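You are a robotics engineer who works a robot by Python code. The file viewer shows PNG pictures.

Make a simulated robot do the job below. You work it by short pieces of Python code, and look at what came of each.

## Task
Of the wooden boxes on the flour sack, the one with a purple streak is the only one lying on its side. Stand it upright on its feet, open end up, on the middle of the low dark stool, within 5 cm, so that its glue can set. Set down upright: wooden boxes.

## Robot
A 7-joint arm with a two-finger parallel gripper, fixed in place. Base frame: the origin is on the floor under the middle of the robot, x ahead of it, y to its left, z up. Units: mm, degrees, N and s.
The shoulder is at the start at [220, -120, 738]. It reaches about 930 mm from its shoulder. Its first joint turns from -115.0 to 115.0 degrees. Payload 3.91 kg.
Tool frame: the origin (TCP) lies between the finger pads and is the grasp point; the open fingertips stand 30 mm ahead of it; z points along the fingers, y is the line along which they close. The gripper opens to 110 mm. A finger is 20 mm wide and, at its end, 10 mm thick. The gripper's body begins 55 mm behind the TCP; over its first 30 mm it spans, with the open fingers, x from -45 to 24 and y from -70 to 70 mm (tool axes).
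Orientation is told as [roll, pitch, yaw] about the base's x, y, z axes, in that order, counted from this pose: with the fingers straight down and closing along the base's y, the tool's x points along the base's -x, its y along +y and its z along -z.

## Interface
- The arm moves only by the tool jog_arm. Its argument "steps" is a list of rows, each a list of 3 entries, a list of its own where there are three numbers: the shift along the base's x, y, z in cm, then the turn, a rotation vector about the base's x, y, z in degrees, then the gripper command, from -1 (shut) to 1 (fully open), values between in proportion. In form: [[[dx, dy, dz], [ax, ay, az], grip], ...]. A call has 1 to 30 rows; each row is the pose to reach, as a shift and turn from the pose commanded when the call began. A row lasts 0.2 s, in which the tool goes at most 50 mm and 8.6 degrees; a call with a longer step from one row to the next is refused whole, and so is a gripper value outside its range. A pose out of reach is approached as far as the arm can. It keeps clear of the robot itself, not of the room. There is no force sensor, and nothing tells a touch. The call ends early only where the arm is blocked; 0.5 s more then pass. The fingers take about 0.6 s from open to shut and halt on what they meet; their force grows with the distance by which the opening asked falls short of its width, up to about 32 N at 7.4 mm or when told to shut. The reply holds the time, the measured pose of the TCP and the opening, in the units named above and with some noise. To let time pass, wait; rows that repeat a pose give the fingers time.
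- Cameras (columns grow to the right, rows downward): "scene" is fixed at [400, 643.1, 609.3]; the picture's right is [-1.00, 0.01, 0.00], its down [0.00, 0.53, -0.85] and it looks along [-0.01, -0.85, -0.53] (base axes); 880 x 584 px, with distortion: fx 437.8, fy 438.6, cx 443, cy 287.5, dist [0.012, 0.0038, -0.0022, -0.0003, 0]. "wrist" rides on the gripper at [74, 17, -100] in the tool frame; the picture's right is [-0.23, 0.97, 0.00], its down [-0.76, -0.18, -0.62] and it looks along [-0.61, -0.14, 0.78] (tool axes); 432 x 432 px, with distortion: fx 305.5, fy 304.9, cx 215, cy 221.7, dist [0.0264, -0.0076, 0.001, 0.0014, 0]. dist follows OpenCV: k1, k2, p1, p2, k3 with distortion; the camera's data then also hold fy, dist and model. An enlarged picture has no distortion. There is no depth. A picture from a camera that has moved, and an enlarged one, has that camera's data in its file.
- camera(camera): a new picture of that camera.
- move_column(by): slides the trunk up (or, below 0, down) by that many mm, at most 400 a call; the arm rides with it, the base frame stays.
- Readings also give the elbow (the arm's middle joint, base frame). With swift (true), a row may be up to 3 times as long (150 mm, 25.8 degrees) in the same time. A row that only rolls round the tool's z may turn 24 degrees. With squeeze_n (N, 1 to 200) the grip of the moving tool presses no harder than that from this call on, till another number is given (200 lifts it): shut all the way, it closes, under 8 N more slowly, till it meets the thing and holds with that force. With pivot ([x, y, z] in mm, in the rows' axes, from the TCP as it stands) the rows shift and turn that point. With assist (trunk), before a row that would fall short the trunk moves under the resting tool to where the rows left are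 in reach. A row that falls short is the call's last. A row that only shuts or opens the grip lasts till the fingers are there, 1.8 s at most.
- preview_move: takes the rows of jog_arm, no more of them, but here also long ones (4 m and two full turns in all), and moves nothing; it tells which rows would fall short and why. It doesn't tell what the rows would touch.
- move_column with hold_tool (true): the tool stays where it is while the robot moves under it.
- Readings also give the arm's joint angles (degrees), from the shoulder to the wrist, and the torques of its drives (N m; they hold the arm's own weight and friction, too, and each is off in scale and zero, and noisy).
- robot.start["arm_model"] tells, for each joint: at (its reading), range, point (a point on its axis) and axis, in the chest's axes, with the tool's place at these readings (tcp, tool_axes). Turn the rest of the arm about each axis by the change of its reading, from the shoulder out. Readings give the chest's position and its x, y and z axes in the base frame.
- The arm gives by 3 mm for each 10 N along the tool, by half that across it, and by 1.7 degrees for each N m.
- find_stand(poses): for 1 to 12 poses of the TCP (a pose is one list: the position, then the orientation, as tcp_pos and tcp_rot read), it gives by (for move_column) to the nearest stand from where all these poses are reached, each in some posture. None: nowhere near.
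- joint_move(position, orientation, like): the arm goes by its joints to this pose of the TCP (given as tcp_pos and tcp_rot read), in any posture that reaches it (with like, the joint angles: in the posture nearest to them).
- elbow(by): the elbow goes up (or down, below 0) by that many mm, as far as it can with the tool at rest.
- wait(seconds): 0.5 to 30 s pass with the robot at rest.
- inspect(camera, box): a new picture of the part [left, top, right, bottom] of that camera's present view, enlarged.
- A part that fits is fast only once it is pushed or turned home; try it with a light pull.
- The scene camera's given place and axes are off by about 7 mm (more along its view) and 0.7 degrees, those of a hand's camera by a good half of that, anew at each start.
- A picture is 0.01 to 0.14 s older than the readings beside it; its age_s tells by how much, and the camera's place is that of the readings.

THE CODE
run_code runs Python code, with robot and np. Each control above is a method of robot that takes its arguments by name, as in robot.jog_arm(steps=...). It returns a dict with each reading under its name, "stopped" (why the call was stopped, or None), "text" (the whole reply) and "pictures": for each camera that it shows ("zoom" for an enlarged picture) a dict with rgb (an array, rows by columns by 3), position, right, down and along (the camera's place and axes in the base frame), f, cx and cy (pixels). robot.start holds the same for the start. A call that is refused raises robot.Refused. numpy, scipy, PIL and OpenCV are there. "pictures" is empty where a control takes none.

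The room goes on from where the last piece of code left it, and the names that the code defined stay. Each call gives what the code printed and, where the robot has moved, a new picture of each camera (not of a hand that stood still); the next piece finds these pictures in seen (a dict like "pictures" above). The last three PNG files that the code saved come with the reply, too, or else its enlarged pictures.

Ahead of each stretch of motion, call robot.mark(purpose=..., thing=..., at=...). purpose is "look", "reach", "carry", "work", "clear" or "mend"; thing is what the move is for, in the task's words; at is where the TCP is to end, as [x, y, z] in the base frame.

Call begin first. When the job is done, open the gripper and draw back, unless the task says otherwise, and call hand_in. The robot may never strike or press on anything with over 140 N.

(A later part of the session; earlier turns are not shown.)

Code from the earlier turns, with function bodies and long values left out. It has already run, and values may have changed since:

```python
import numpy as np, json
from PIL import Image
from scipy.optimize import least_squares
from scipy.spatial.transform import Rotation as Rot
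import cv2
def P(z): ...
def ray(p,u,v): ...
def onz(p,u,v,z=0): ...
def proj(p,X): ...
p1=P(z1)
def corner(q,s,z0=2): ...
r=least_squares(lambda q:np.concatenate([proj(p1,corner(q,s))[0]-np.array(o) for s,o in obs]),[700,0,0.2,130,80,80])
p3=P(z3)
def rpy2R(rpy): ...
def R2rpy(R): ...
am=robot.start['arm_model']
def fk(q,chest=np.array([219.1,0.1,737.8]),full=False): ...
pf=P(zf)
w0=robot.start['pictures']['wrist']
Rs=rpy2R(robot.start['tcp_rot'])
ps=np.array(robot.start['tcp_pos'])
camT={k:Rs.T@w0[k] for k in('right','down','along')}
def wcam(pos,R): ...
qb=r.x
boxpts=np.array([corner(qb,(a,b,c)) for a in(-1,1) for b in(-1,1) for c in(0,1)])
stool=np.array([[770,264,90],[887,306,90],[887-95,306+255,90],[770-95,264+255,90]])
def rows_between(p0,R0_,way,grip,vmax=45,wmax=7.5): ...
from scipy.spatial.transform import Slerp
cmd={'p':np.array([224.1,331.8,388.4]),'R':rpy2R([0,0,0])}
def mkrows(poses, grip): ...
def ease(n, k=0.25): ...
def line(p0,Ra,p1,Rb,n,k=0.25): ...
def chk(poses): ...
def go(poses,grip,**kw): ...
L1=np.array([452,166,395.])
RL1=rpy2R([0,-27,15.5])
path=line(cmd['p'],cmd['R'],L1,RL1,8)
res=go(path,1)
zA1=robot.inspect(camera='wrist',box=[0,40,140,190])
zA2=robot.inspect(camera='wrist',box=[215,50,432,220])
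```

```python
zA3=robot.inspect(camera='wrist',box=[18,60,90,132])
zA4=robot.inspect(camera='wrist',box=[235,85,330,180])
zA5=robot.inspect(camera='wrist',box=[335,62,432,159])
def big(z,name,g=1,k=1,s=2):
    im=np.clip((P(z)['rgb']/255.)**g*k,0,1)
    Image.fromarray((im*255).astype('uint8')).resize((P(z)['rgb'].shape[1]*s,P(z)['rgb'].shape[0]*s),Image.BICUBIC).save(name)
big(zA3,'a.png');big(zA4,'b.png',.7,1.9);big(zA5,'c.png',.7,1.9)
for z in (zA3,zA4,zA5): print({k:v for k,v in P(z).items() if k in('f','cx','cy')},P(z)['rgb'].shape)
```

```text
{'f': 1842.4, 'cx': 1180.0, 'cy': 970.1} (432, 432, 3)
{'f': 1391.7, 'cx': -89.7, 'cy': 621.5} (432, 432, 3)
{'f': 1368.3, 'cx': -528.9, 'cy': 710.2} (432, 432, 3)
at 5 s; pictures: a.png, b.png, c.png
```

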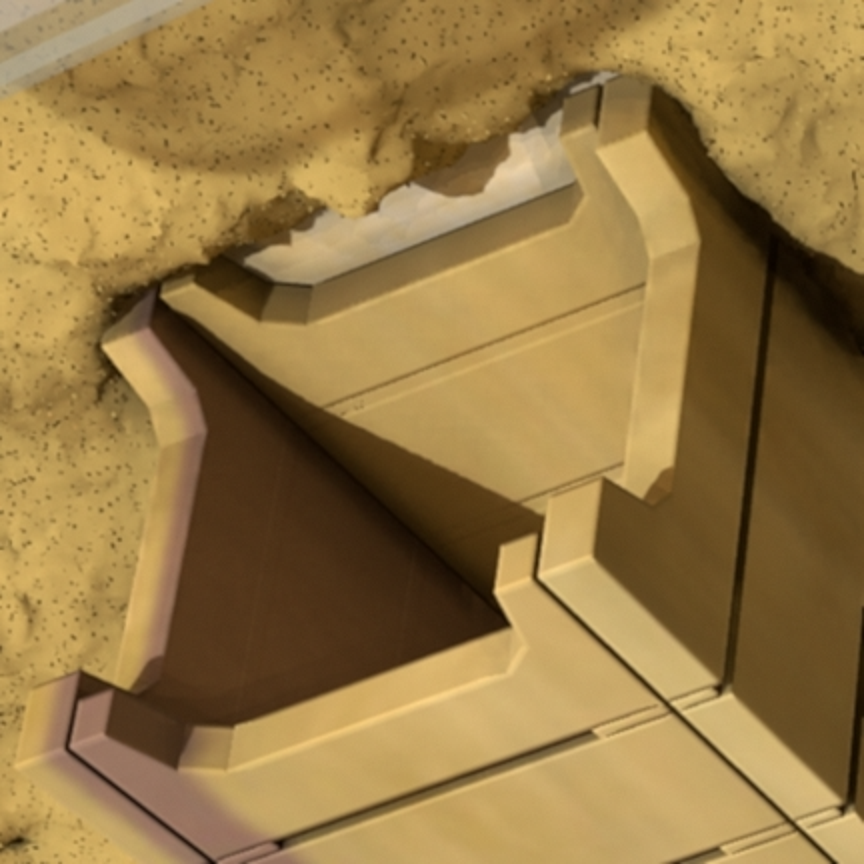

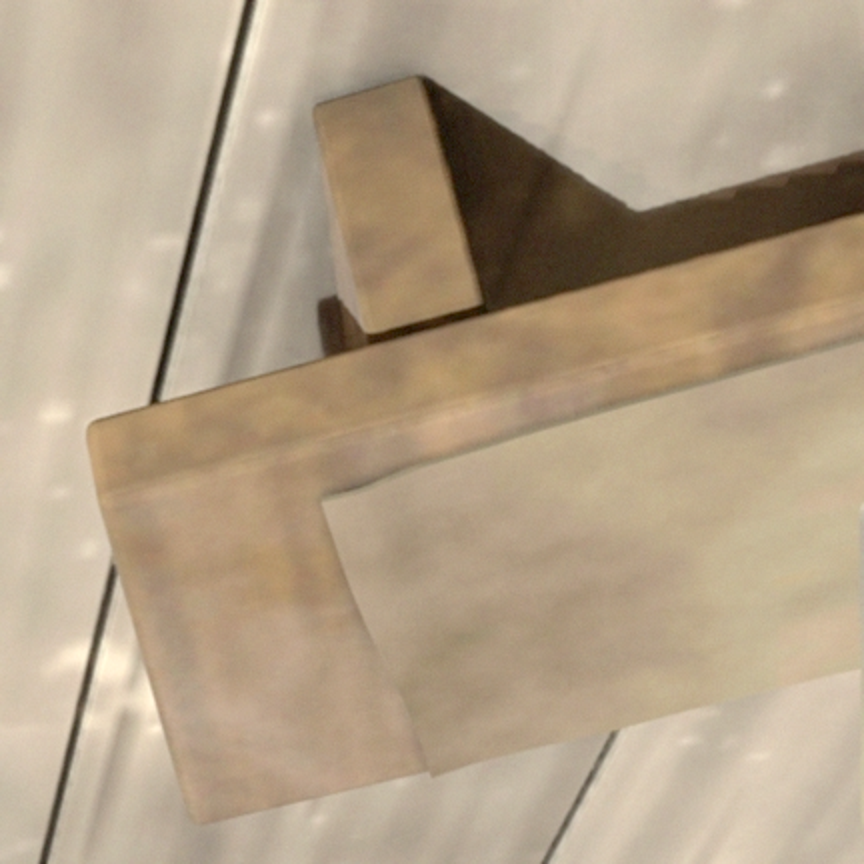

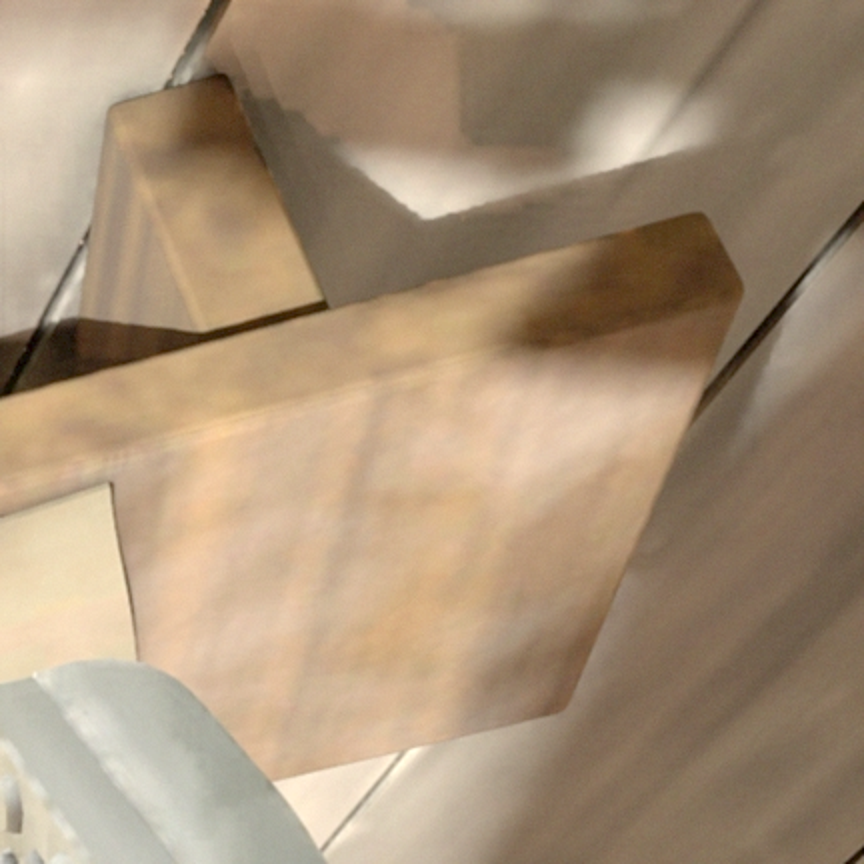

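```python
def h(U,V): return ((U+.5)/2-.5,(V+.5)/2-.5)
def tri(obs):
    A=np.zeros((3,3));b=np.zeros(3)
    for p,(u,v) in obs:
        d=ray(p,u,v);M=np.eye(3)-np.outer(d,d);A+=M;b+=M@p['position']
    X=np.linalg.solve(A,b)
    return X.round(1),[round(float(np.linalg.norm(np.cross(X-p['position'],ray(p,*o)))),1) for p,o in obs]
pA1,pA3,pA4,pA5=P(zA1),P(zA3),P(zA4),P(zA5)
pairs={'A':[(pA4,h(100,500)),(pf,(489,40))],'B':[(pA4,h(196,824)),(p3,(207,260))],'S1':[(pA4,h(323,497)),(pf,(405,174))],'S2':[(pA4,h(432,777)),(p3,(146,402))],
'L1':[(pA4,h(314,107)),(pf,(519,422))],'L2':[(pA4,h(422,74)),(pf,(507,498))],
'b--1':[(pA3,h(18,765)),(p1,(583,120))],'b-+1':[(pA3,h(595,556)),(p1,(602,232))],'b-+0':[(pA3,h(652,84)),(p1,(641,400))],'b+-1':[(pA1,(252,378)),(p1,(216,195))],'b++1':[(pA1,(364,343)),(p1,(206,319))]}
for k,o in pairs.items(): print(k,tri(o))
big(zA1,'a.png')
```

```text
A (array([760.7, 273.4, 100.9]), [1.4, 1.4])
B (array([875.9, 314.1, 100.7]), [1.5, 1.5])
S1 (array([760.1, 317. , 103. ]), [1.5, 1.5])
S2 (array([857.2, 365.1, 103.3]), [1.2, 1.2])
L1 (array([753.9, 332. ,   5.4]), [0.6, 0.6])
L2 (array([746.4, 353.1,   5.3]), [0.9, 0.9])
b--1 (array([708.3, -75.8, 100.1]), [3.5, 3.5])
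b-+1 (array([675.7,   4.3, 103.6]), [4.5, 4.5])
b-+0 (array([677.2,   3.3,  19.1]), [2.8, 2.8])
b+-1 (array([838.2, -26.8,  98.4]), [4.2, 4.2])
b++1 (array([806. ,  51.1, 100.3]), [5.2, 5.2])
at 5 s; pictures: a.png
```

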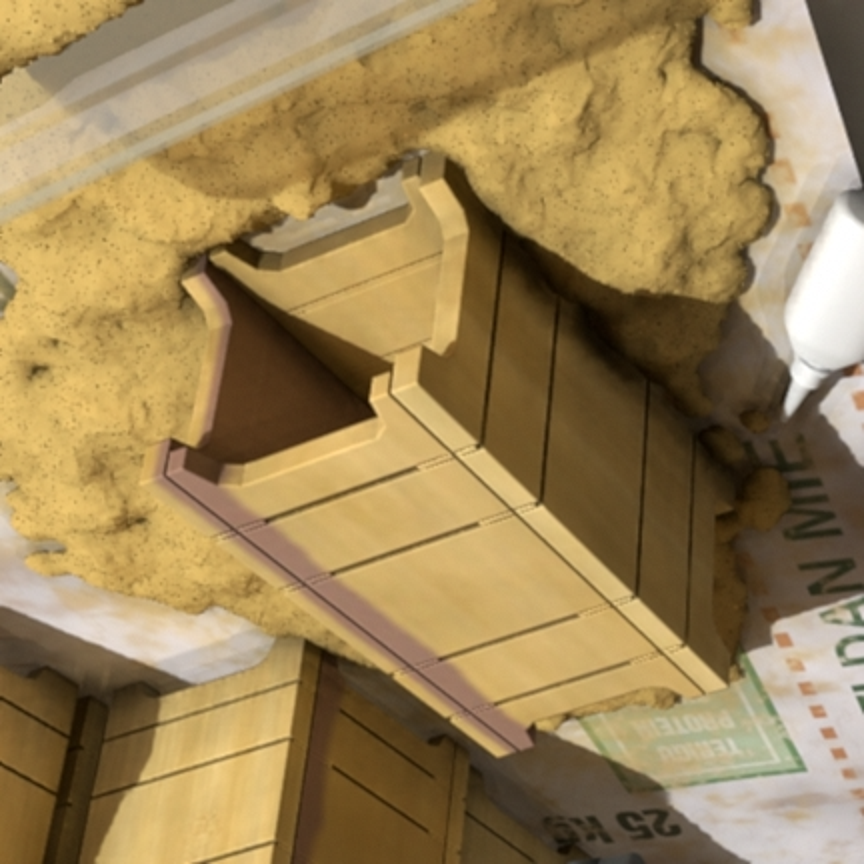

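```python
zS1=robot.inspect(camera='scene',box=[110,340,290,440])
zA6=robot.inspect(camera='wrist',box=[75,110,185,220])
big(zS1,'a.png',1,1,1);big(zA6,'b.png',1.5,1,2)
for z in (zS1,zA6): print({k:v for k,v in P(z).items() if k in('f','cx','cy')},P(z)['rgb'].shape)
C=onz(pA5,*h(745,290),101);D=onz(pA5,*h(567,711),101);print(C,D)
A_=tri(pairs['A'])[0];B_=tri(pairs['B'])[0];print((A_+B_+C+D)/4,np.linalg.norm(C-A_),np.linalg.norm(D-B_),np.linalg.norm(C-D))
```

```text
{'f': 2170.3, 'cx': 1636.7, 'cy': -217.2} (580, 880, 3)
{'f': 1199.8, 'cx': 548.8, 'cy': 438.6} (432, 432, 3)
[668.95893146 533.15631042 101.        ] [783.43695535 573.14656657 101.        ]
[772.2489717  423.45071925 100.9       ] 275.4809874725586 275.0538643200793 121.26185938201688
at 5 s; pictures: a.png, b.png
```

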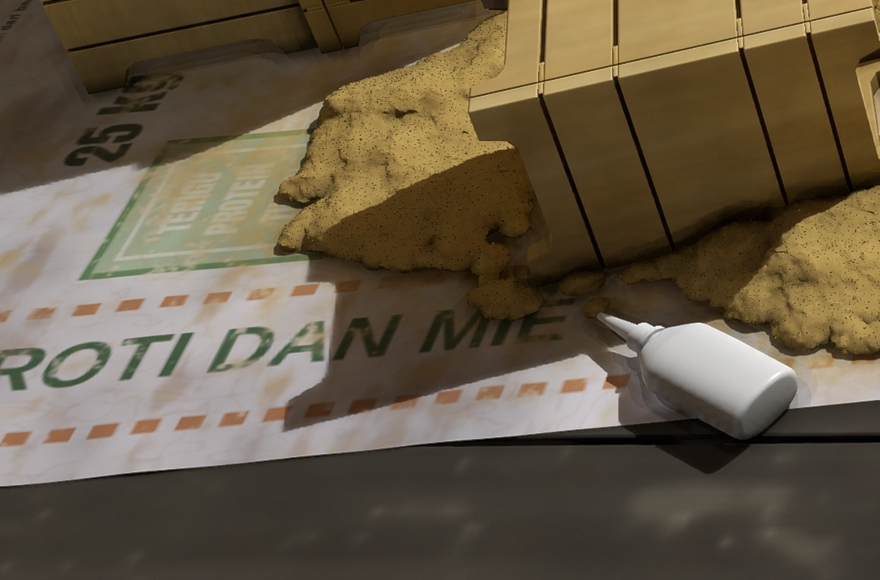

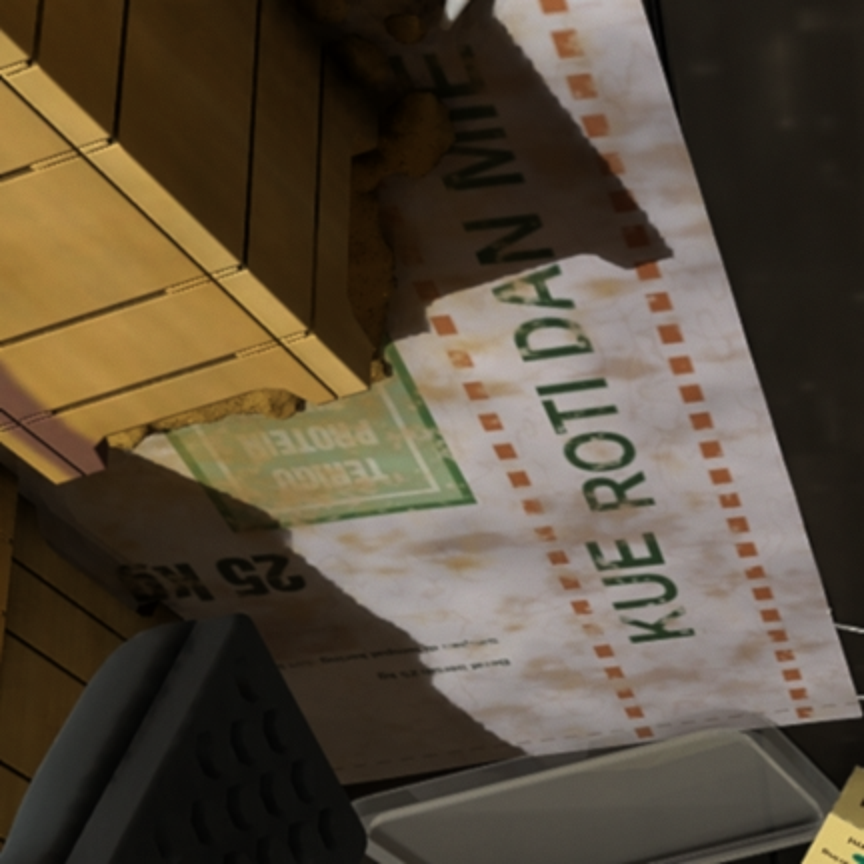

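```python
pS1,pA6=P(zS1),P(zA6)
RA=rpy2R(res['tcp_rot'])
def adj(p,d,Rt=None):
    # d: 3 shift, 3 rot(deg); in tool axes if Rt given
    t=np.array(d[:3]);w=np.radians(d[3:6])
    if Rt is not None: t=Rt@t;w=Rt@w
    M=Rot.from_rotvec(w).as_matrix();c=dict(p)
    c['position']=p['position']+t
    for k in('right','down','along'): c[k]=M@p[k]
    return c
def stoolpt(s,a,b,dz=0):
    cx,cy,an,W,L,H=s
    return np.array([cx+a*W/2*np.cos(an)-b*L/2*np.sin(an),cy+a*W/2*np.sin(an)+b*L/2*np.cos(an),H+dz])
def boxpt(b,s): return corner(b[:6],s,b[6])
# observations: (kind,key,cam,uv,Rtool or None)
OB=[]
def S(key,p,uv): OB.append((key,p,uv,None))
def Wr(key,p,uv,Rt): OB.append((key,p,uv,Rt))
for key,ws,ss in [(('st',-1,-1),(pA4,h(100,500)),(pf,(489,40))),(('st',1,-1),(pA4,h(196,824)),(p3,(207,260))),
  (('free','S1'),*pairs['S1']),(('free','S2'),*pairs['S2']),(('floor','L1',0),*pairs['L1']),(('floor','L2',0),*pairs['L2']),
  (('floor','g1',1.5),(pA6,h(476,503)),(pS1,(79,280))),(('floor','g2',1.5),(pA6,h(236,532)),(pS1,(168,141))),(('floor','sh',1.5),(pA6,h(673,256)),(pS1,(284,431))),(('floor','O',1.5),(pA6,h(600,450)),(pS1,(76,364))),
  (('free','tip'),(pA1,h(790,416)),(pS1,(598,316))),
  (('bx',-1,-1,1),(pA3,h(18,765)),(p1,(583,120))),(('bx',-1,1,1),(pA3,h(595,556)),(p1,(602,232))),(('bx',1,-1,1),(pA1,h(502,757)),(p1,(216,195))),(('bx',1,1,1),(pA1,h(729,686)),(p1,(206,319)))]:
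    Wr(key,*ws,RA);S(key,*ss)
Wr(('st',-1,1),pA5,h(745,290),RA);Wr(('st',1,1),pA5,h(567,711),RA)
Wr(('bx',-1,1,0),pA3,h(652,80),RA)
def bundle(verbose=True):
    keys=sorted({o[0] for o in OB if o[0][0] in('free','floor')},key=str)
    x0=[0]*12+[772,423,.34,122,275,98]+[757,-12,.38,140,86,86,2]
    for k in keys:
        oo=[(o[1],o[2]) for o in OB if o[0]==k]
        x0+=list(tri(oo)[0]) if len(oo)>1 else list(onz(oo[0][0],*oo[0][1],0))
    def f(x):
        out=list(x[:3]/5)+list(x[3:6]/.5)+list(x[6:9]/3)+list(x[9:12]/.3)+[(x[24]-2)/4,(x[22]-x[23])/3]
        pt={k:x[25+3*i:28+3*i] for i,k in enumerate(keys)}
        for k in keys:
            if k[0]=='floor': out.append((pt[k][2]-k[2])/1.0)
        for k,p,uv,Rt in OB:
            X=stoolpt(x[12:18],*k[1:]) if k[0]=='st' else boxpt(x[18:25],k[1:]) if k[0]=='bx' else pt[k]
            c=adj(p,x[:6]) if Rt is None else adj(p,x[6:12],Rt)
            dist=np.linalg.norm(X-c['position'])
            out+=list((proj(c,X)[0]-uv)/c['f']*dist/0.8)
        return np.array(out)
    rr=least_squares(f,np.array(x0,float));x=rr.x
    sd=np.sqrt(np.diag(np.linalg.inv(rr.jac.T@rr.jac)))
    if verbose:
        np.set_printoptions(suppress=True,linewidth=160)
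        print('scene',x[:6].round(2),'wrist',x[6:12].round(2));print('stool',x[12:18].round(2),np.degrees(x[14]).round(1),sd[12:18].round(1));print('box',x[18:25].round(2),np.degrees(x[20]).round(1),sd[18:25].round(1));print('cost',rr.cost,len(rr.fun),np.abs(rr.fun).max())
        print({k[1]:x[25+3*i:28+3*i].round(1).tolist() for i,k in enumerate(keys)})
    return x
X=bundle()
```

```text
scene [ 1.86 -1.36 -4.18  0.59 -0.1  -0.19] wrist [-0.32  0.65 -1.76 -0.03  0.18 -0.13]
stool [774.14 427.86   0.33 121.99 277.76  96.37] 19.2 [4.1 3.6 0.  1.  1.8 1.1]
box [761.26 -13.06   0.37 138.59  84.06  84.27   7.06] 21.2 [4.4 3.9 0.  1.  0.9 1.2 1.6]
cost 19.442463635724266 86 2.9877270141877226
{'L1': [756.2, 335.5, -0.5], 'L2': [748.7, 356.7, -0.4], 'O': [962.7, 88.7, 1.3], 'g1': [986.2, 47.1, 1.7], 'g2': [994.9, -29.3, 2.2], 'sh': [872.2, 119.8, 1.4], 'S1': [761.8, 320.1, 98.5], 'S2': [858.1, 368.1, 99.8], 'tip': [776.7, 76.1, 9.8]}
at 5 s; pictures: none, as the robot has not moved
```

```python
def plan(X,t=25,s=50,d=22):
    bx=X[18:25];st=X[12:18]
    a=bx[2];u=np.array([np.cos(a),np.sin(a),0]);v=np.array([-np.sin(a),np.cos(a),0]);n=np.array([0,0,1.])
    B0=np.stack([u,v,n],1);c0=np.array([bx[0],bx[1],bx[6]+bx[5]/2])
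    G=c0-u*(bx[3]/2-s)+n*(bx[5]/2-d);RG=rpy2R([0,-t,np.degrees(a)])
    ps=st[2];u1=np.array([0,0,-1.]);n1=-np.array([np.cos(ps),np.sin(ps),0]);v1=np.cross(n1,u1)
    B1=np.stack([u1,v1,n1],1);c1=np.array([st[0],st[1],st[5]+bx[3]/2])
    M=B1@B0.T
    return dict(G=G,RG=RG,F=c1+M@(G-c0),RF=M@RG,c0=c0,B0=B0,c1=c1,B1=B1,M=M)
pl=plan(X)
print(pl['G'].round(1),R2rpy(pl['RG']).round(1),pl['F'].round(1),R2rpy(pl['RF']).round(1),pl['RF'].round(2),np.degrees(Rot.from_matrix(pl['M']).as_rotvec()))
print(robot.find_stand(poses=[[*pl['G'],*R2rpy(pl['RG'])],[*pl['F'],*R2rpy(pl['RF'])]])['text'])
print(robot.find_stand(poses=[[*pl['G'],*R2rpy(pl['RG'])]])['text'])
lim=np.array(am['range'])
def ik(q,p,R,chest):
    def f(x):
        pp,RR=fk(x,chest)
        return np.r_[(pp-p),np.degrees(Rot.from_matrix(RR@R.T).as_rotvec())*4,(x-q)*0.05,np.maximum(0,np.abs(x-lim.mean(1))-(lim[:,1]-lim[:,0])/2+25)*0.02]
    rr=least_squares(f,np.clip(q,lim[:,0]+.1,lim[:,1]-.1),bounds=(lim[:,0],lim[:,1]));return rr.x,np.linalg.norm(rr.fun[:6])
def carry(pl,n=12,sign=1):
    rv=Rot.from_matrix(pl['M']).as_rotvec();th=np.linalg.norm(rv);ax=rv/th
    if ax[2]*sign<0: ax=-ax;th=2*np.pi-th
    return [(pl['G']+(pl['F']-pl['G'])*s+np.array([0,0,90*np.sin(np.pi*s)]),Rot.from_rotvec(ax*th*s).as_matrix()@pl['RG']) for s in np.linspace(0,1,n+1)[1:]]
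for dz in(-150,-250):
  for sign in (1,-1):
    ch=np.array([221,-.5,744.+dz]);q=np.array(res['joint angles']);print('dz',dz,sign)
    for i,(p,R) in enumerate(line(L1+[0,0,dz/2],RL1,pl['G'],pl['RG'],8)+carry(pl,12,sign)):
        q,e=ik(q,p,R,ch)
        if i in(0,3,7,10,13,16,19): print(i,q.round(),round(e,1),fk(q,ch,True)[2][3].round())
```

```text
[743.3 -20.   69.3] [  0.  -25.   21.2] [755.1 421.2 185. ] [   0.    65.  -160.8] [[ 0.4   0.33  0.86]
 [ 0.14 -0.94  0.3 ]
 [ 0.91 -0.   -0.42]] [-118.54575211  -43.55443488  126.2745944 ]
by: -300.0
by: -200.0
dz -150 1
0 [  -2.   79.   61.  141. -127.   81.  134.] 0.0 [597. -77. 650.]
3 [  14.   83.   43.  126. -146.   58.  118.] 0.0 [ 598. -187.  613.]
7 [  17.   92.   31.   91. -148.   27.  103.] 0.0 [ 590. -213.  546.]
10 [ -12.   77.   20.   96. -130.   39.   79.] 0.0 [590. -30. 645.]
13 [ -33.   74.   12.   90. -119.   47.   44.] 0.0 [532.  93. 664.]
16 [ -48.   81.    3.   76. -121.   48.   10.] 0.0 [476. 165. 618.]
19 [ -56.   94.   -6.   52. -123.   37.  -27.] 0.0 [435. 191. 529.]
dz -150 -1
0 [  -2.   79.   61.  141. -127.   81.  134.] 0.0 [597. -77. 650.]
3 [  14.   83.   43.  126. -146.   58.  118.] 0.0 [ 598. -187.  613.]
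7 [  17.   92.   31.   91. -148.   27.  103.] 0.0 [ 590. -213.  546.]
10 [  25.   96.   53.   97. -138.   30.  125.] 0.0 [ 577. -251.  535.]
13 [  26.  118.   78.   98. -153.   44.  155.] 0.0 [ 538. -231.  410.]
16 [   5.  142.  114.   85. -164.   47.  172.] 42.2 [ 469. -108.  302.]
19 [-54. 119. 147.   2. -54. -36. 102.] 35.8 [410. 173. 437.]
dz -250 1
0 [   1.   74.   69.  143. -119.   81.  131.] 0.0 [591. -93. 590.]
3 [  19.   77.   53.  132. -136.   61.  112.] 0.0 [ 586. -217.  559.]
7 [  24.   82.   40.  103. -135.   32.   91.] 0.0 [ 580. -252.  517.]
10 [  -2.   67.   34.  106. -122.   45.   65.] 0.0 [584. -88. 613.]
13 [ -22.   64.   27.   99. -117.   55.   31.] 0.0 [546.  29. 632.]
16 [ -37.   69.   19.   87. -123.   56.   -1.] 0.0 [506. 113. 598.]
19 [ -48.   79.    9.   68. -131.   44.  -34.] 0.0 [470. 169. 531.]
dz -250 -1
0 [   1.   74.   69.  143. -119.   81.  131.] 0.0 [591. -93. 590.]
3 [  19.   77.   53.  132. -136.   61.  112.] 0.0 [ 586. -217.  559.]
7 [  24.   82.   40.  103. -135.   32.   91.] 0.0 [ 580. -252.  517.]
10 [  29.   87.   61.  107. -126.   35.  118.] 0.0 [ 572. -274.  498.]
13 [  25.  107.   82.  107. -143.   50.  158.] 0.0 [ 565. -243.  378.]
16 [   2.  139.  121.   96. -164.   61.  172.] 33.0 [ 488. -100.  220.]
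19 [ -19.  145.  147.   69. -153.   27.  172.] 151.0 [447. -19. 202.]
at 5 s; pictures: scene, wrist
```

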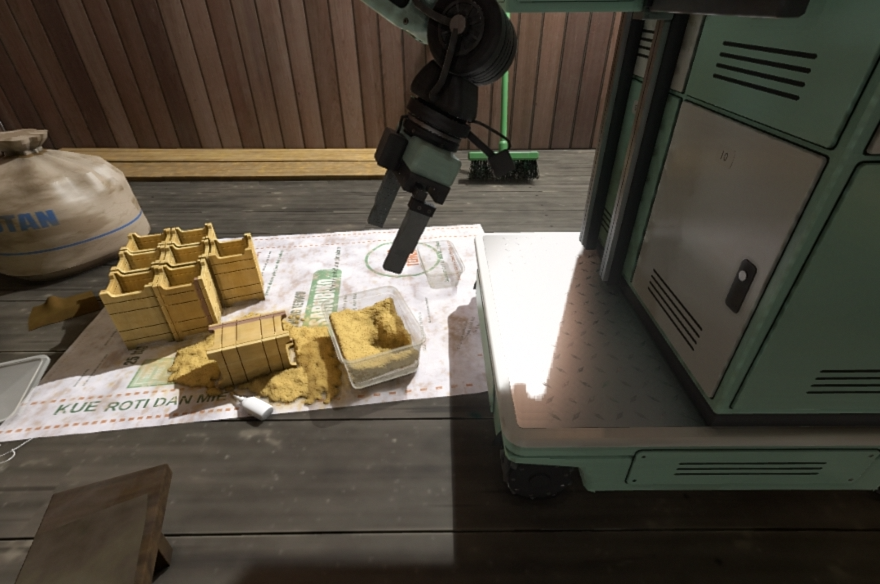

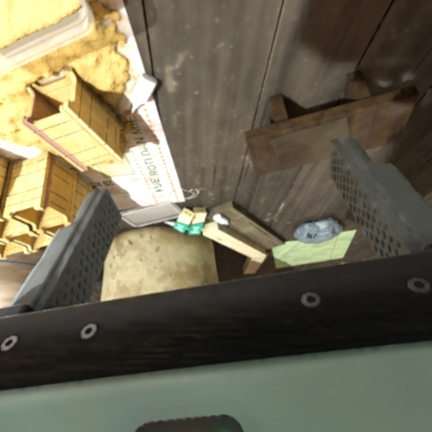

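```python
import io,contextlib
up=np.array([0,0,1.])
PG=pl['G']-pl['RG'][:,2]*125
print(PG)
for dz in (0,150,200,250):
    way=[(np.array([PG[0],PG[1],max(395,PG[2]+dz)]),pl['RG']),(PG+up*dz,pl['RG']),(pl['G']+up*dz,pl['RG'])]+[(p+up*dz,R) for p,R in carry(pl,12,1)]
    print(dz,robot.preview_move(steps=mkrows(way,1))['text'])
```

```text
[694.00999883 -39.10278571 182.61412924]
0 would fall short: row 13, 14, 15 (row 13: the arm would meet the robot's body; short by 20.0 mm and 7.0 degrees; the last pose is in reach with the trunk moved by -200.0 mm; with assist the robot looks for a place from which the rows are in reach)
150 every row is in reach
200 every row is in reach
250 every row is in reach
at 5 s; pictures: scene, wrist
```

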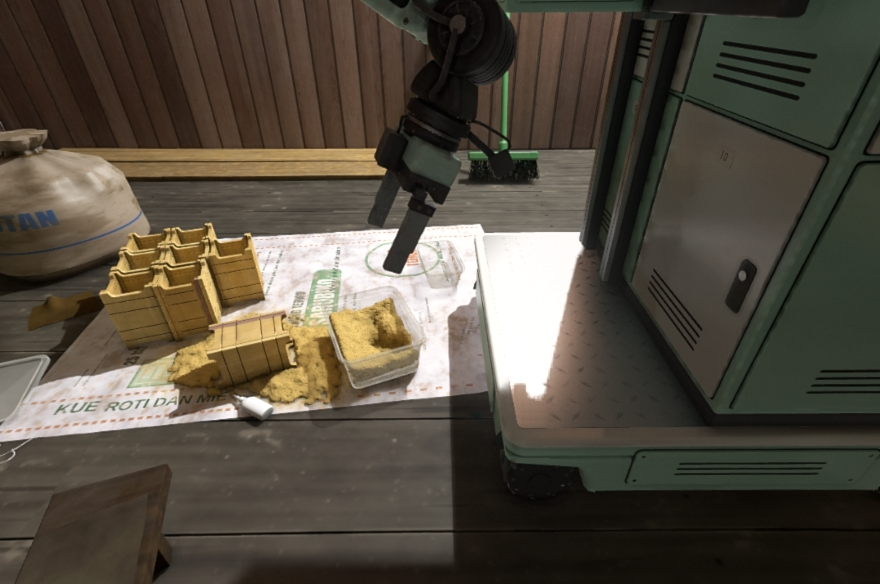

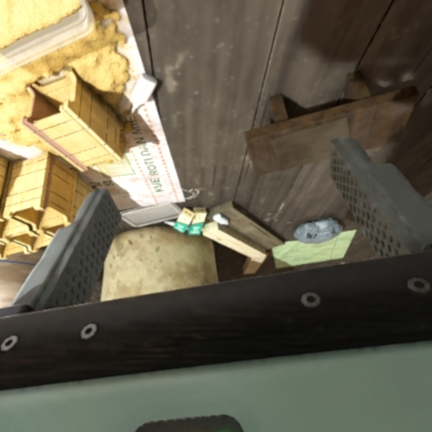

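```python
robot.mark(purpose='reach',thing='wooden box with a purple streak',at=PG.round().tolist())
path=line(cmd['p'],cmd['R'],np.array([PG[0],PG[1],393.]),pl['RG'],9)
print(chk(path))
res2=go(path,1)
if res2['stopped'] is None:
    wB0=res2['pictures'].get('wrist')
    res3=robot.move_column(by=-210);print(res3['text'])
    cmd['p']=cmd['p']+[0,0,-210]
    wB=robot.camera(camera='wrist')['pictures']['wrist']
    big(wB,'a.png')
```

```text
(np.float64(42.99913581965268), np.float64(0.8147388398105925))
clock: 7.5
tcp_pos: [696.9, -37.8, 393.7]
tcp_rot: [-0.1, -25.0, 21.2]
width: 109.8
joint angles: [25.0, 67.9, 37.5, 119.2, -139.9, 31.5, 103.5]
joint torques: [-0.2, -14.6, 4.91, 0.78, -0.02, 0.4, -0.08]
elbow: [560.4, -254.3, 859.6]
joints allow a turn about the tool's z of: [120.0, -310.0]
trunk travel left (down, up): [-319.0, 671.0]
chest position: [220.2, -0.0, 744.2]
chest axes: [[1.0, -0.0001, -0.0011], [0.0001, 1.0, 0.0006], [0.0011, -0.0006, 1.0]]
clock: 10.6
tcp_pos: [695.3, -37.6, 183.9]
tcp_rot: [-0.1, -25.0, 21.2]
width: 109.8
joint angles: [25.4, 68.3, 37.8, 119.3, -139.8, 31.9, 103.1]
joint torques: [1.3, -14.01, 5.61, 0.37, -0.12, 0.24, -0.09]
elbow: [558.7, -257.4, 650.0]
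trunk travel left (down, up): [-109.0, 881.0]
chest position: [220.4, -0.4, 536.4]
chest axes: [[1.0, 0.0, -0.0011], [0.0, 1.0, 0.0006], [0.0011, -0.0006, 1.0]]
at 11 s; pictures: scene, wrist, a.png
```

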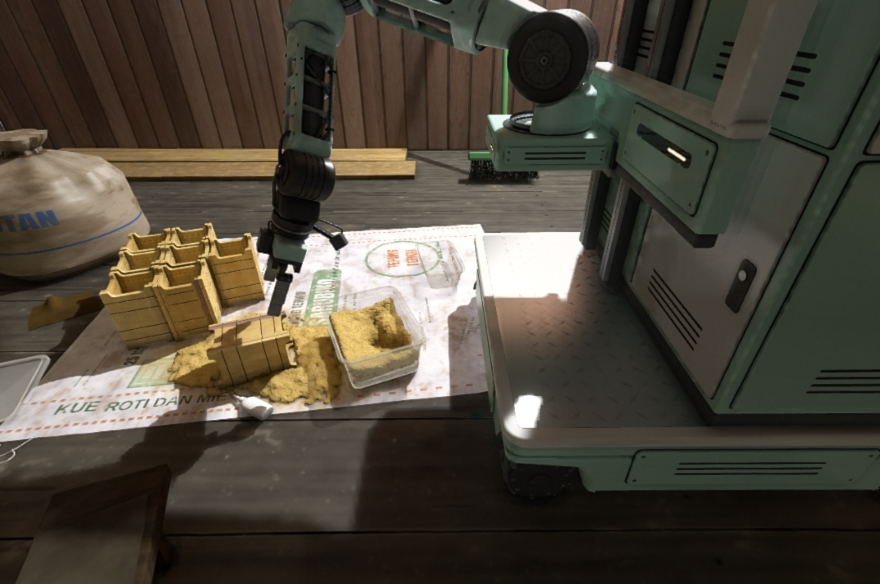

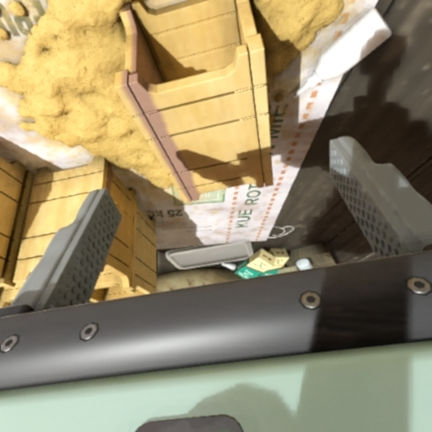

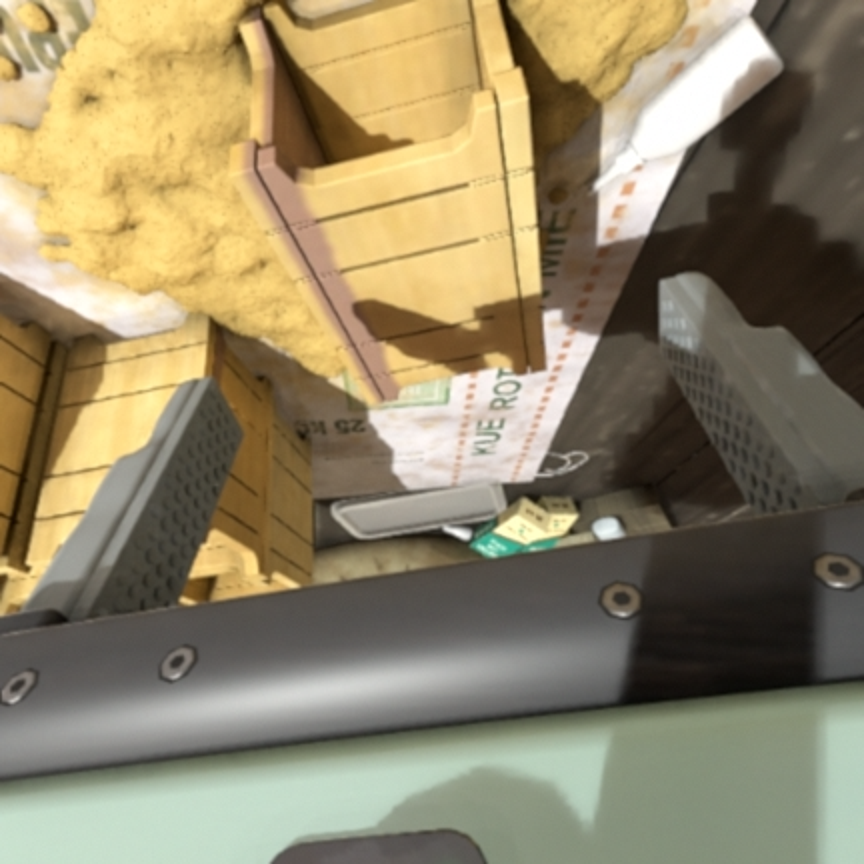

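```python
RB=rpy2R(res3['tcp_rot'])
zB1=robot.inspect(camera='wrist',box=[90,0,300,210]);pB1=P(zB1)
zS2=robot.inspect(camera='scene',box=[225,215,355,345]);pS2=P(zS2)
def overlay(c,pts,name,s=2,col=(255,0,0)):
    im=cv2.resize(np.ascontiguousarray(c['rgb']),None,fx=s,fy=s,interpolation=cv2.INTER_CUBIC)
    for u,v in proj(c,pts):
        cv2.circle(im,(int(round((u+.5)*s-.5)),int(round((v+.5)*s-.5))),4,col,1)
    Image.fromarray(im).save(name)
bp=np.array([boxpt(X[18:25],(a,b,c)) for a in(-1,1) for b in(-1,1) for c in(0,1)])
overlay(adj(pB1,X[6:12],RB),bp,'a.png')
tp=np.array(res3['tcp_pos'])
fp=np.array([tp+RB@np.array([x,y,30]) for x in(-10,10) for y in(-65,-55,55,65)])
overlay(adj(pS2,X[:6]),np.vstack([fp,bp]),'b.png',1.5)
print(proj(adj(pB1,X[6:12],RB),bp)*2)
```

```text
[[ 165.09833507   12.76937248]
 [ 144.47947412  353.69021447]
 [ 656.77814014 -131.37562636]
 [ 750.07146785  200.53225078]
 [ 398.24286465  562.86943722]
 [ 416.1640366   834.85910503]
 [ 713.21160907  493.25712988]
 [ 774.20900705  767.22969824]]
at 11 s; pictures: a.png, b.png
```

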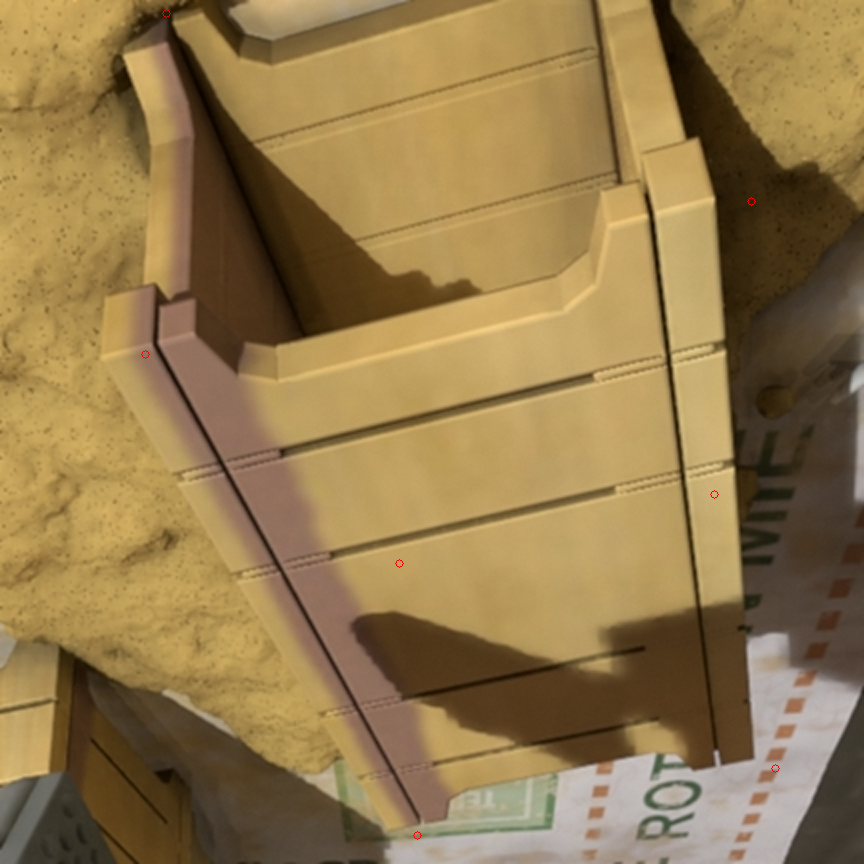

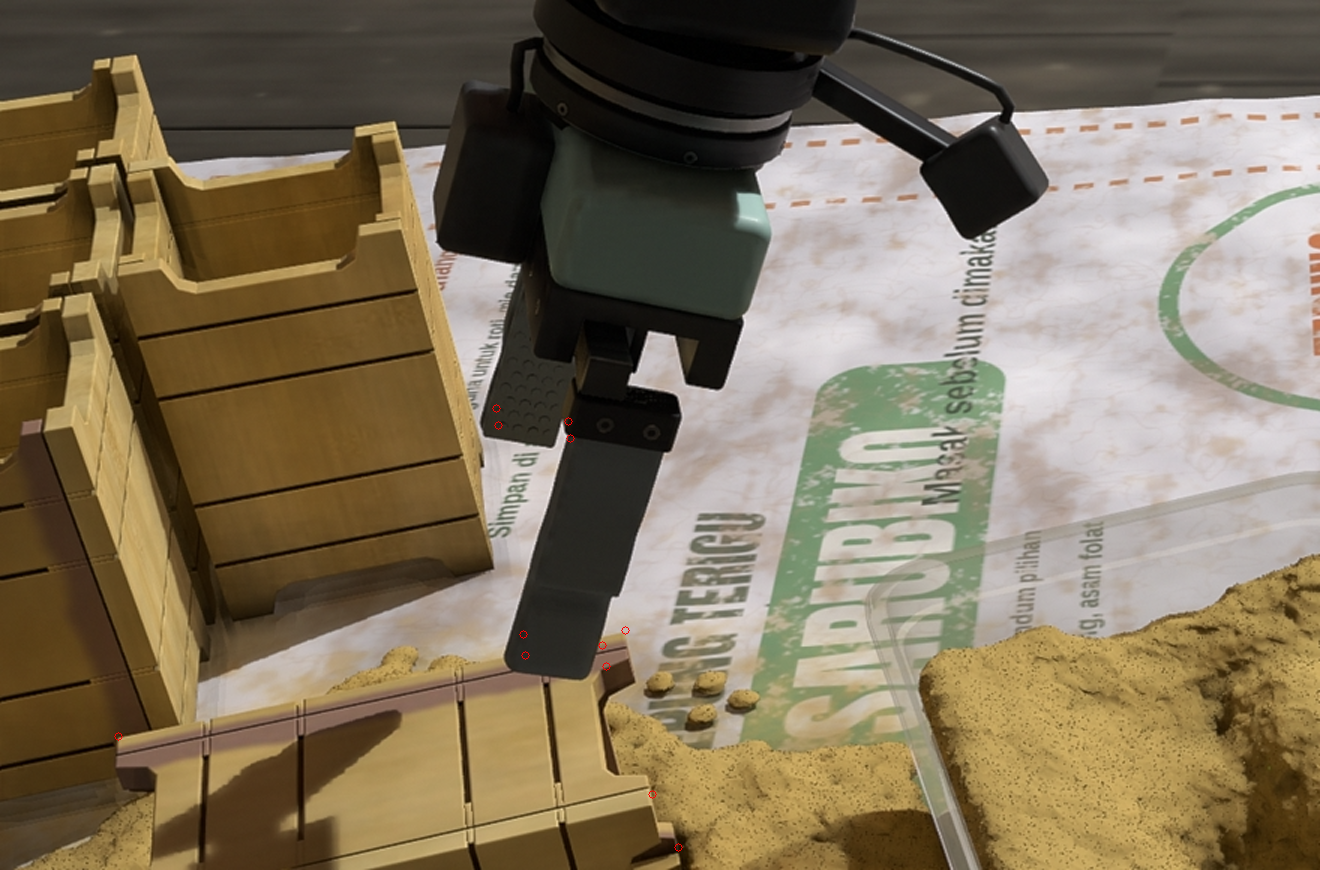

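```python
Wr(('bx',-1,-1,1),pB1,h(101,359),RB);Wr(('bx',-1,1,1),pB1,h(716,201),RB);Wr(('bx',1,-1,1),pB1,h(388,831),RB);Wr(('bx',1,1,1),pB1,h(754,759),RB)
Wr(('floor','g1',1.5),pB1,h(554,828),RB);Wr(('floor','g2',1.5),pB1,h(345,841),RB)
def h15(U,V): return ((U+.5)/1.5-.5,(V+.5)/1.5-.5)
FIX=[(pS2,h15(503,671),None,tp+RB@np.array([-10,65,30])),(pS2,h15(589,682),None,tp+RB@np.array([10,65,30])),(pS2,h15(481,437),None,tp+RB@np.array([-10,-55,30])),(pS2,h15(553,448),None,tp+RB@np.array([10,-55,30])),
 (wB,h(659,277),RB,tp+RB@np.array([10,55,30])),(wB,h(660,348),RB,tp+RB@np.array([-10,55,30])),(wB,h(212,374),RB,tp+RB@np.array([10,-55,30])),(wB,h(245,435),RB,tp+RB@np.array([-10,-55,30]))]
print(proj(wB,np.array([f[3] for f in FIX[4:]]))*2)
def bundle(verbose=True):
    keys=sorted({o[0] for o in OB if o[0][0] in('free','floor')},key=str)
    x0=[0]*12+[772,423,.34,122,275,98]+[757,-12,.38,140,86,86,2]
    for k in keys:
        oo=[(o[1],o[2]) for o in OB if o[0]==k]
        x0+=list(tri(oo)[0]) if len(oo)>1 else list(onz(oo[0][0],*oo[0][1],0))
    views=sorted({tuple(o[1]['position'].round(0)) for o in OB if o[3] is not None})
    nk=25+3*len(keys);x0+=[0]*(6*len(views))
    def f(x):
        out=list(x[:3]/5)+list(x[3:6]/.5)+list(x[6:9]/3)+list(x[9:12]/.3)+[(x[24]-2)/4,(x[22]-x[23])/3]
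        vd={v:x[nk+6*i:nk+6*i+6] for i,v in enumerate(views)}
        for v in views: out+=list(vd[v][:3]/0.8)+list(vd[v][3:]/0.1)
        pt={k:x[25+3*i:28+3*i] for i,k in enumerate(keys)}
        for k in keys:
            if k[0]=='floor': out.append((pt[k][2]-k[2])/1.0)
        for k,p,uv,Rt in OB:
            Xp=stoolpt(x[12:18],*k[1:]) if k[0]=='st' else boxpt(x[18:25],k[1:]) if k[0]=='bx' else pt[k]
            c=adj(p,x[:6]) if Rt is None else adj(adj(p,x[6:12],Rt),vd[tuple(p['position'].round(0))])
            dist=np.linalg.norm(Xp-c['position'])
            out+=list((proj(c,Xp)[0]-uv)/c['f']*dist/0.7)
        for p,uv,Rt,Xp in FIX:
            c=adj(p,x[:6]) if Rt is None else adj(p,x[6:12],Rt)
            out+=list((proj(c,Xp)[0]-uv)/c['f']*np.linalg.norm(Xp-c['position'])/1.5)
        return np.array(out)
    rr=least_squares(f,np.array(x0,float));x=rr.x
    sd=np.sqrt(np.diag(np.linalg.inv(rr.jac.T@rr.jac)))
    print('scene',x[:6].round(2),'wrist',x[6:12].round(2));print('stool',x[12:18].round(2),np.degrees(x[14]).round(1),sd[12:18].round(1));print('box',x[18:25].round(2),np.degrees(x[20]).round(1),sd[18:25].round(1));print('cost',rr.cost,len(rr.fun),np.abs(rr.fun).max(),rr.fun[-16:].round(1))
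    print({k[1]:x[25+3*i:28+3*i].round(1).tolist() for i,k in enumerate(keys)},x[nk:].round(2))
    return x
X=bundle()
pl=plan(X);print(pl['G'].round(1),R2rpy(pl['RG']).round(1),pl['F'].round(1),R2rpy(pl['RF']).round(1))
```

```text
[[663.65249595 268.181833  ]
 [663.02419356 346.62533798]
 [200.74636269 366.11464301]
 [235.1979301  429.36757762]]
scene [ 1.08 -3.65 -5.72  0.44 -0.19 -0.47] wrist [ 3.38  0.74 -4.06  0.25  0.1   0.15]
stool [773.07 422.42   0.33 122.14 278.1   96.31] 18.9 [1.9 1.5 0.  0.7 1.3 0.9]
box [759.14 -20.29   0.37 138.74  85.51  84.9    5.72] 21.0 [0.9 0.9 0.  0.6 0.5 0.9 1.1]
cost 36.47137647732809 126 4.062849695868827 [ 0.8 -0.5 -0.1 -0.6 -0.1  0.1  0.   0.4  0.  -0.1 -0.1  0.7  0.2 -0.7  0.1 -0.7]
{'L1': [754.7, 329.9, -0.6], 'L2': [747.3, 351.2, -0.5], 'O': [961.0, 81.1, 1.2], 'g1': [983.8, 39.7, 2.0], 'g2': [993.2, -37.9, 2.0], 'sh': [870.3, 112.9, 1.2], 'S1': [760.1, 314.8, 98.5], 'S2': [856.7, 362.2, 99.9], 'tip': [774.5, 69.6, 9.5]} [-0.05 -0.67  0.41 -0.07  0.03 -0.03 -0.25  0.51  0.08  0.04 -0.04  0.01]
[741.1 -27.2  68.6] [  0. -25.  21.] [753.7 415.8 185.1] [   0.    65.  -161.1]
at 11 s; pictures: none, as the robot has not moved
```

```python
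cmd['p']=np.array([695.0,-38.0,183.6])
G=pl['G'];RG=pl['RG'];ax=RG[:,2]
lat=(cmd['p']-G)-ax*((cmd['p']-G)@ax);d0=-((cmd['p']-G)@ax)
path=[]
for s in ease(7,0.3):
    k=max(0,1-s/0.4)
    path.append((G-ax*d0*(1-s)+lat*k*k*(3-2*k),RG))
path.append((G,RG))
print(lat.round(1),chk(path))
robot.mark(purpose='reach',thing='wooden box with a purple streak',at=G.round().tolist())
res4=go(path,[1]*7+[-1],squeeze_n=26)
zS3=robot.inspect(camera='scene',box=[190,265,370,400])
```

```text
[2.9 8.  2.6] (np.float64(22.801522322697675), np.float64(0.21842798115090137))
clock: 13.7
tcp_pos: [740.2, -26.8, 66.9]
tcp_rot: [0.1, -24.8, 21.2]
width: 88.3
joint angles: [19.9, 84.0, 33.5, 99.7, -142.6, 28.1, 100.1]
joint torques: [0.48, -16.45, 6.61, -0.55, -0.09, 0.08, -0.06]
elbow: [585.1, -229.1, 542.0]
joints allow a turn about the tool's z of: [100.0, -310.0]
trunk travel left (down, up): [-109.0, 881.0]
chest position: [220.7, -0.7, 528.7]
chest axes: [[1.0, 0.0, -0.0012], [0.0, 1.0, 0.0006], [0.0012, -0.0006, 1.0]]
at 14 s; pictures: scene, wrist, 046_zoom.png
```

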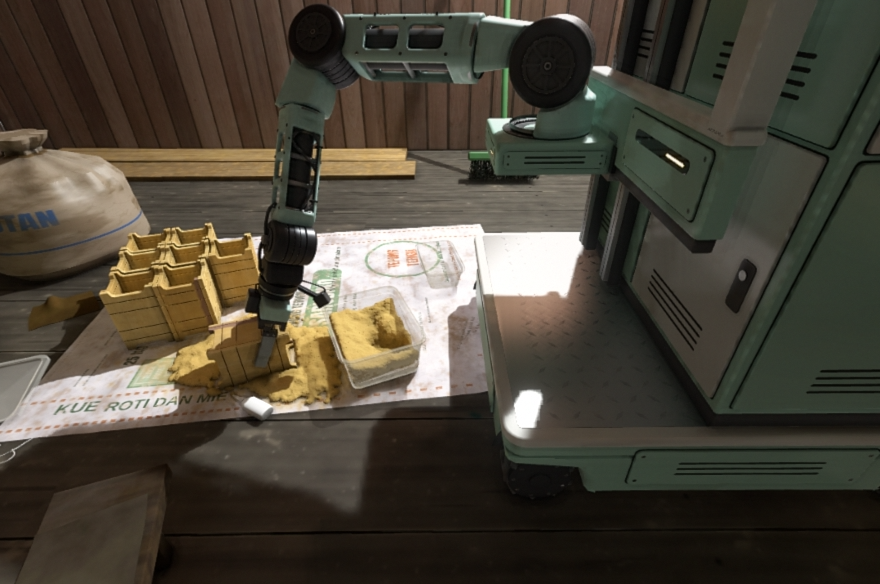

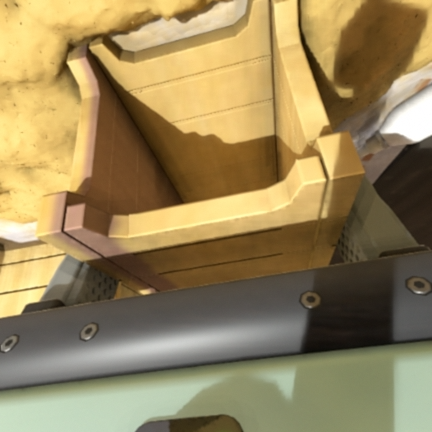

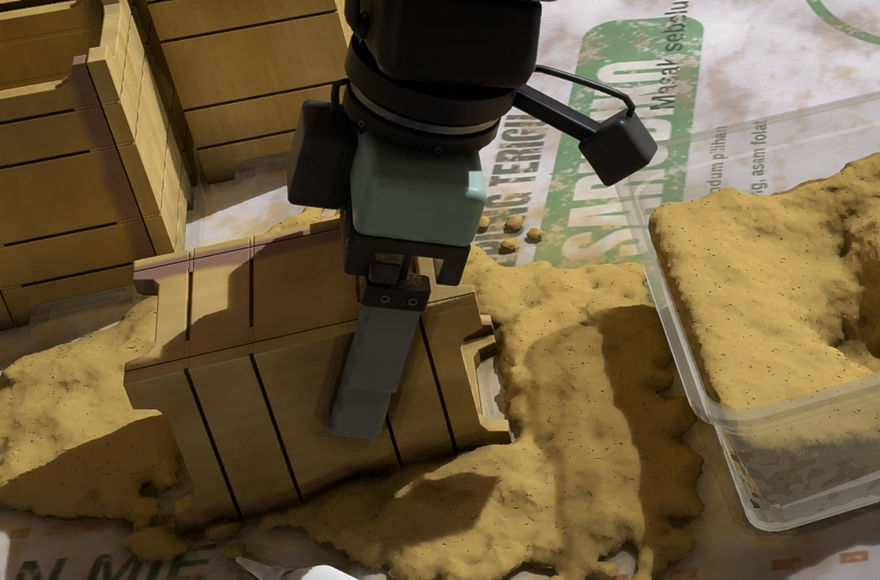

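```python
rc=robot.camera(camera='wrist');wC=rc['pictures']['wrist'];print(rc['text'])
RC=rpy2R(res4['tcp_rot']);tC=np.array(res4['tcp_pos'])
zC=robot.inspect(camera='wrist',box=[20,0,380,320]);pC=P(zC)
bp=np.array([boxpt(X[18:25],(a,b,c)) for a in(-1,1) for b in(-1,1) for c in(0,1)])
overlay(adj(pC,X[6:12],RC),bp,'a.png',2)
overlay(adj(P(zS3),X[:6]),bp,'b.png',1.5)
```

```text
taken
at 14 s; pictures: a.png, b.png
```

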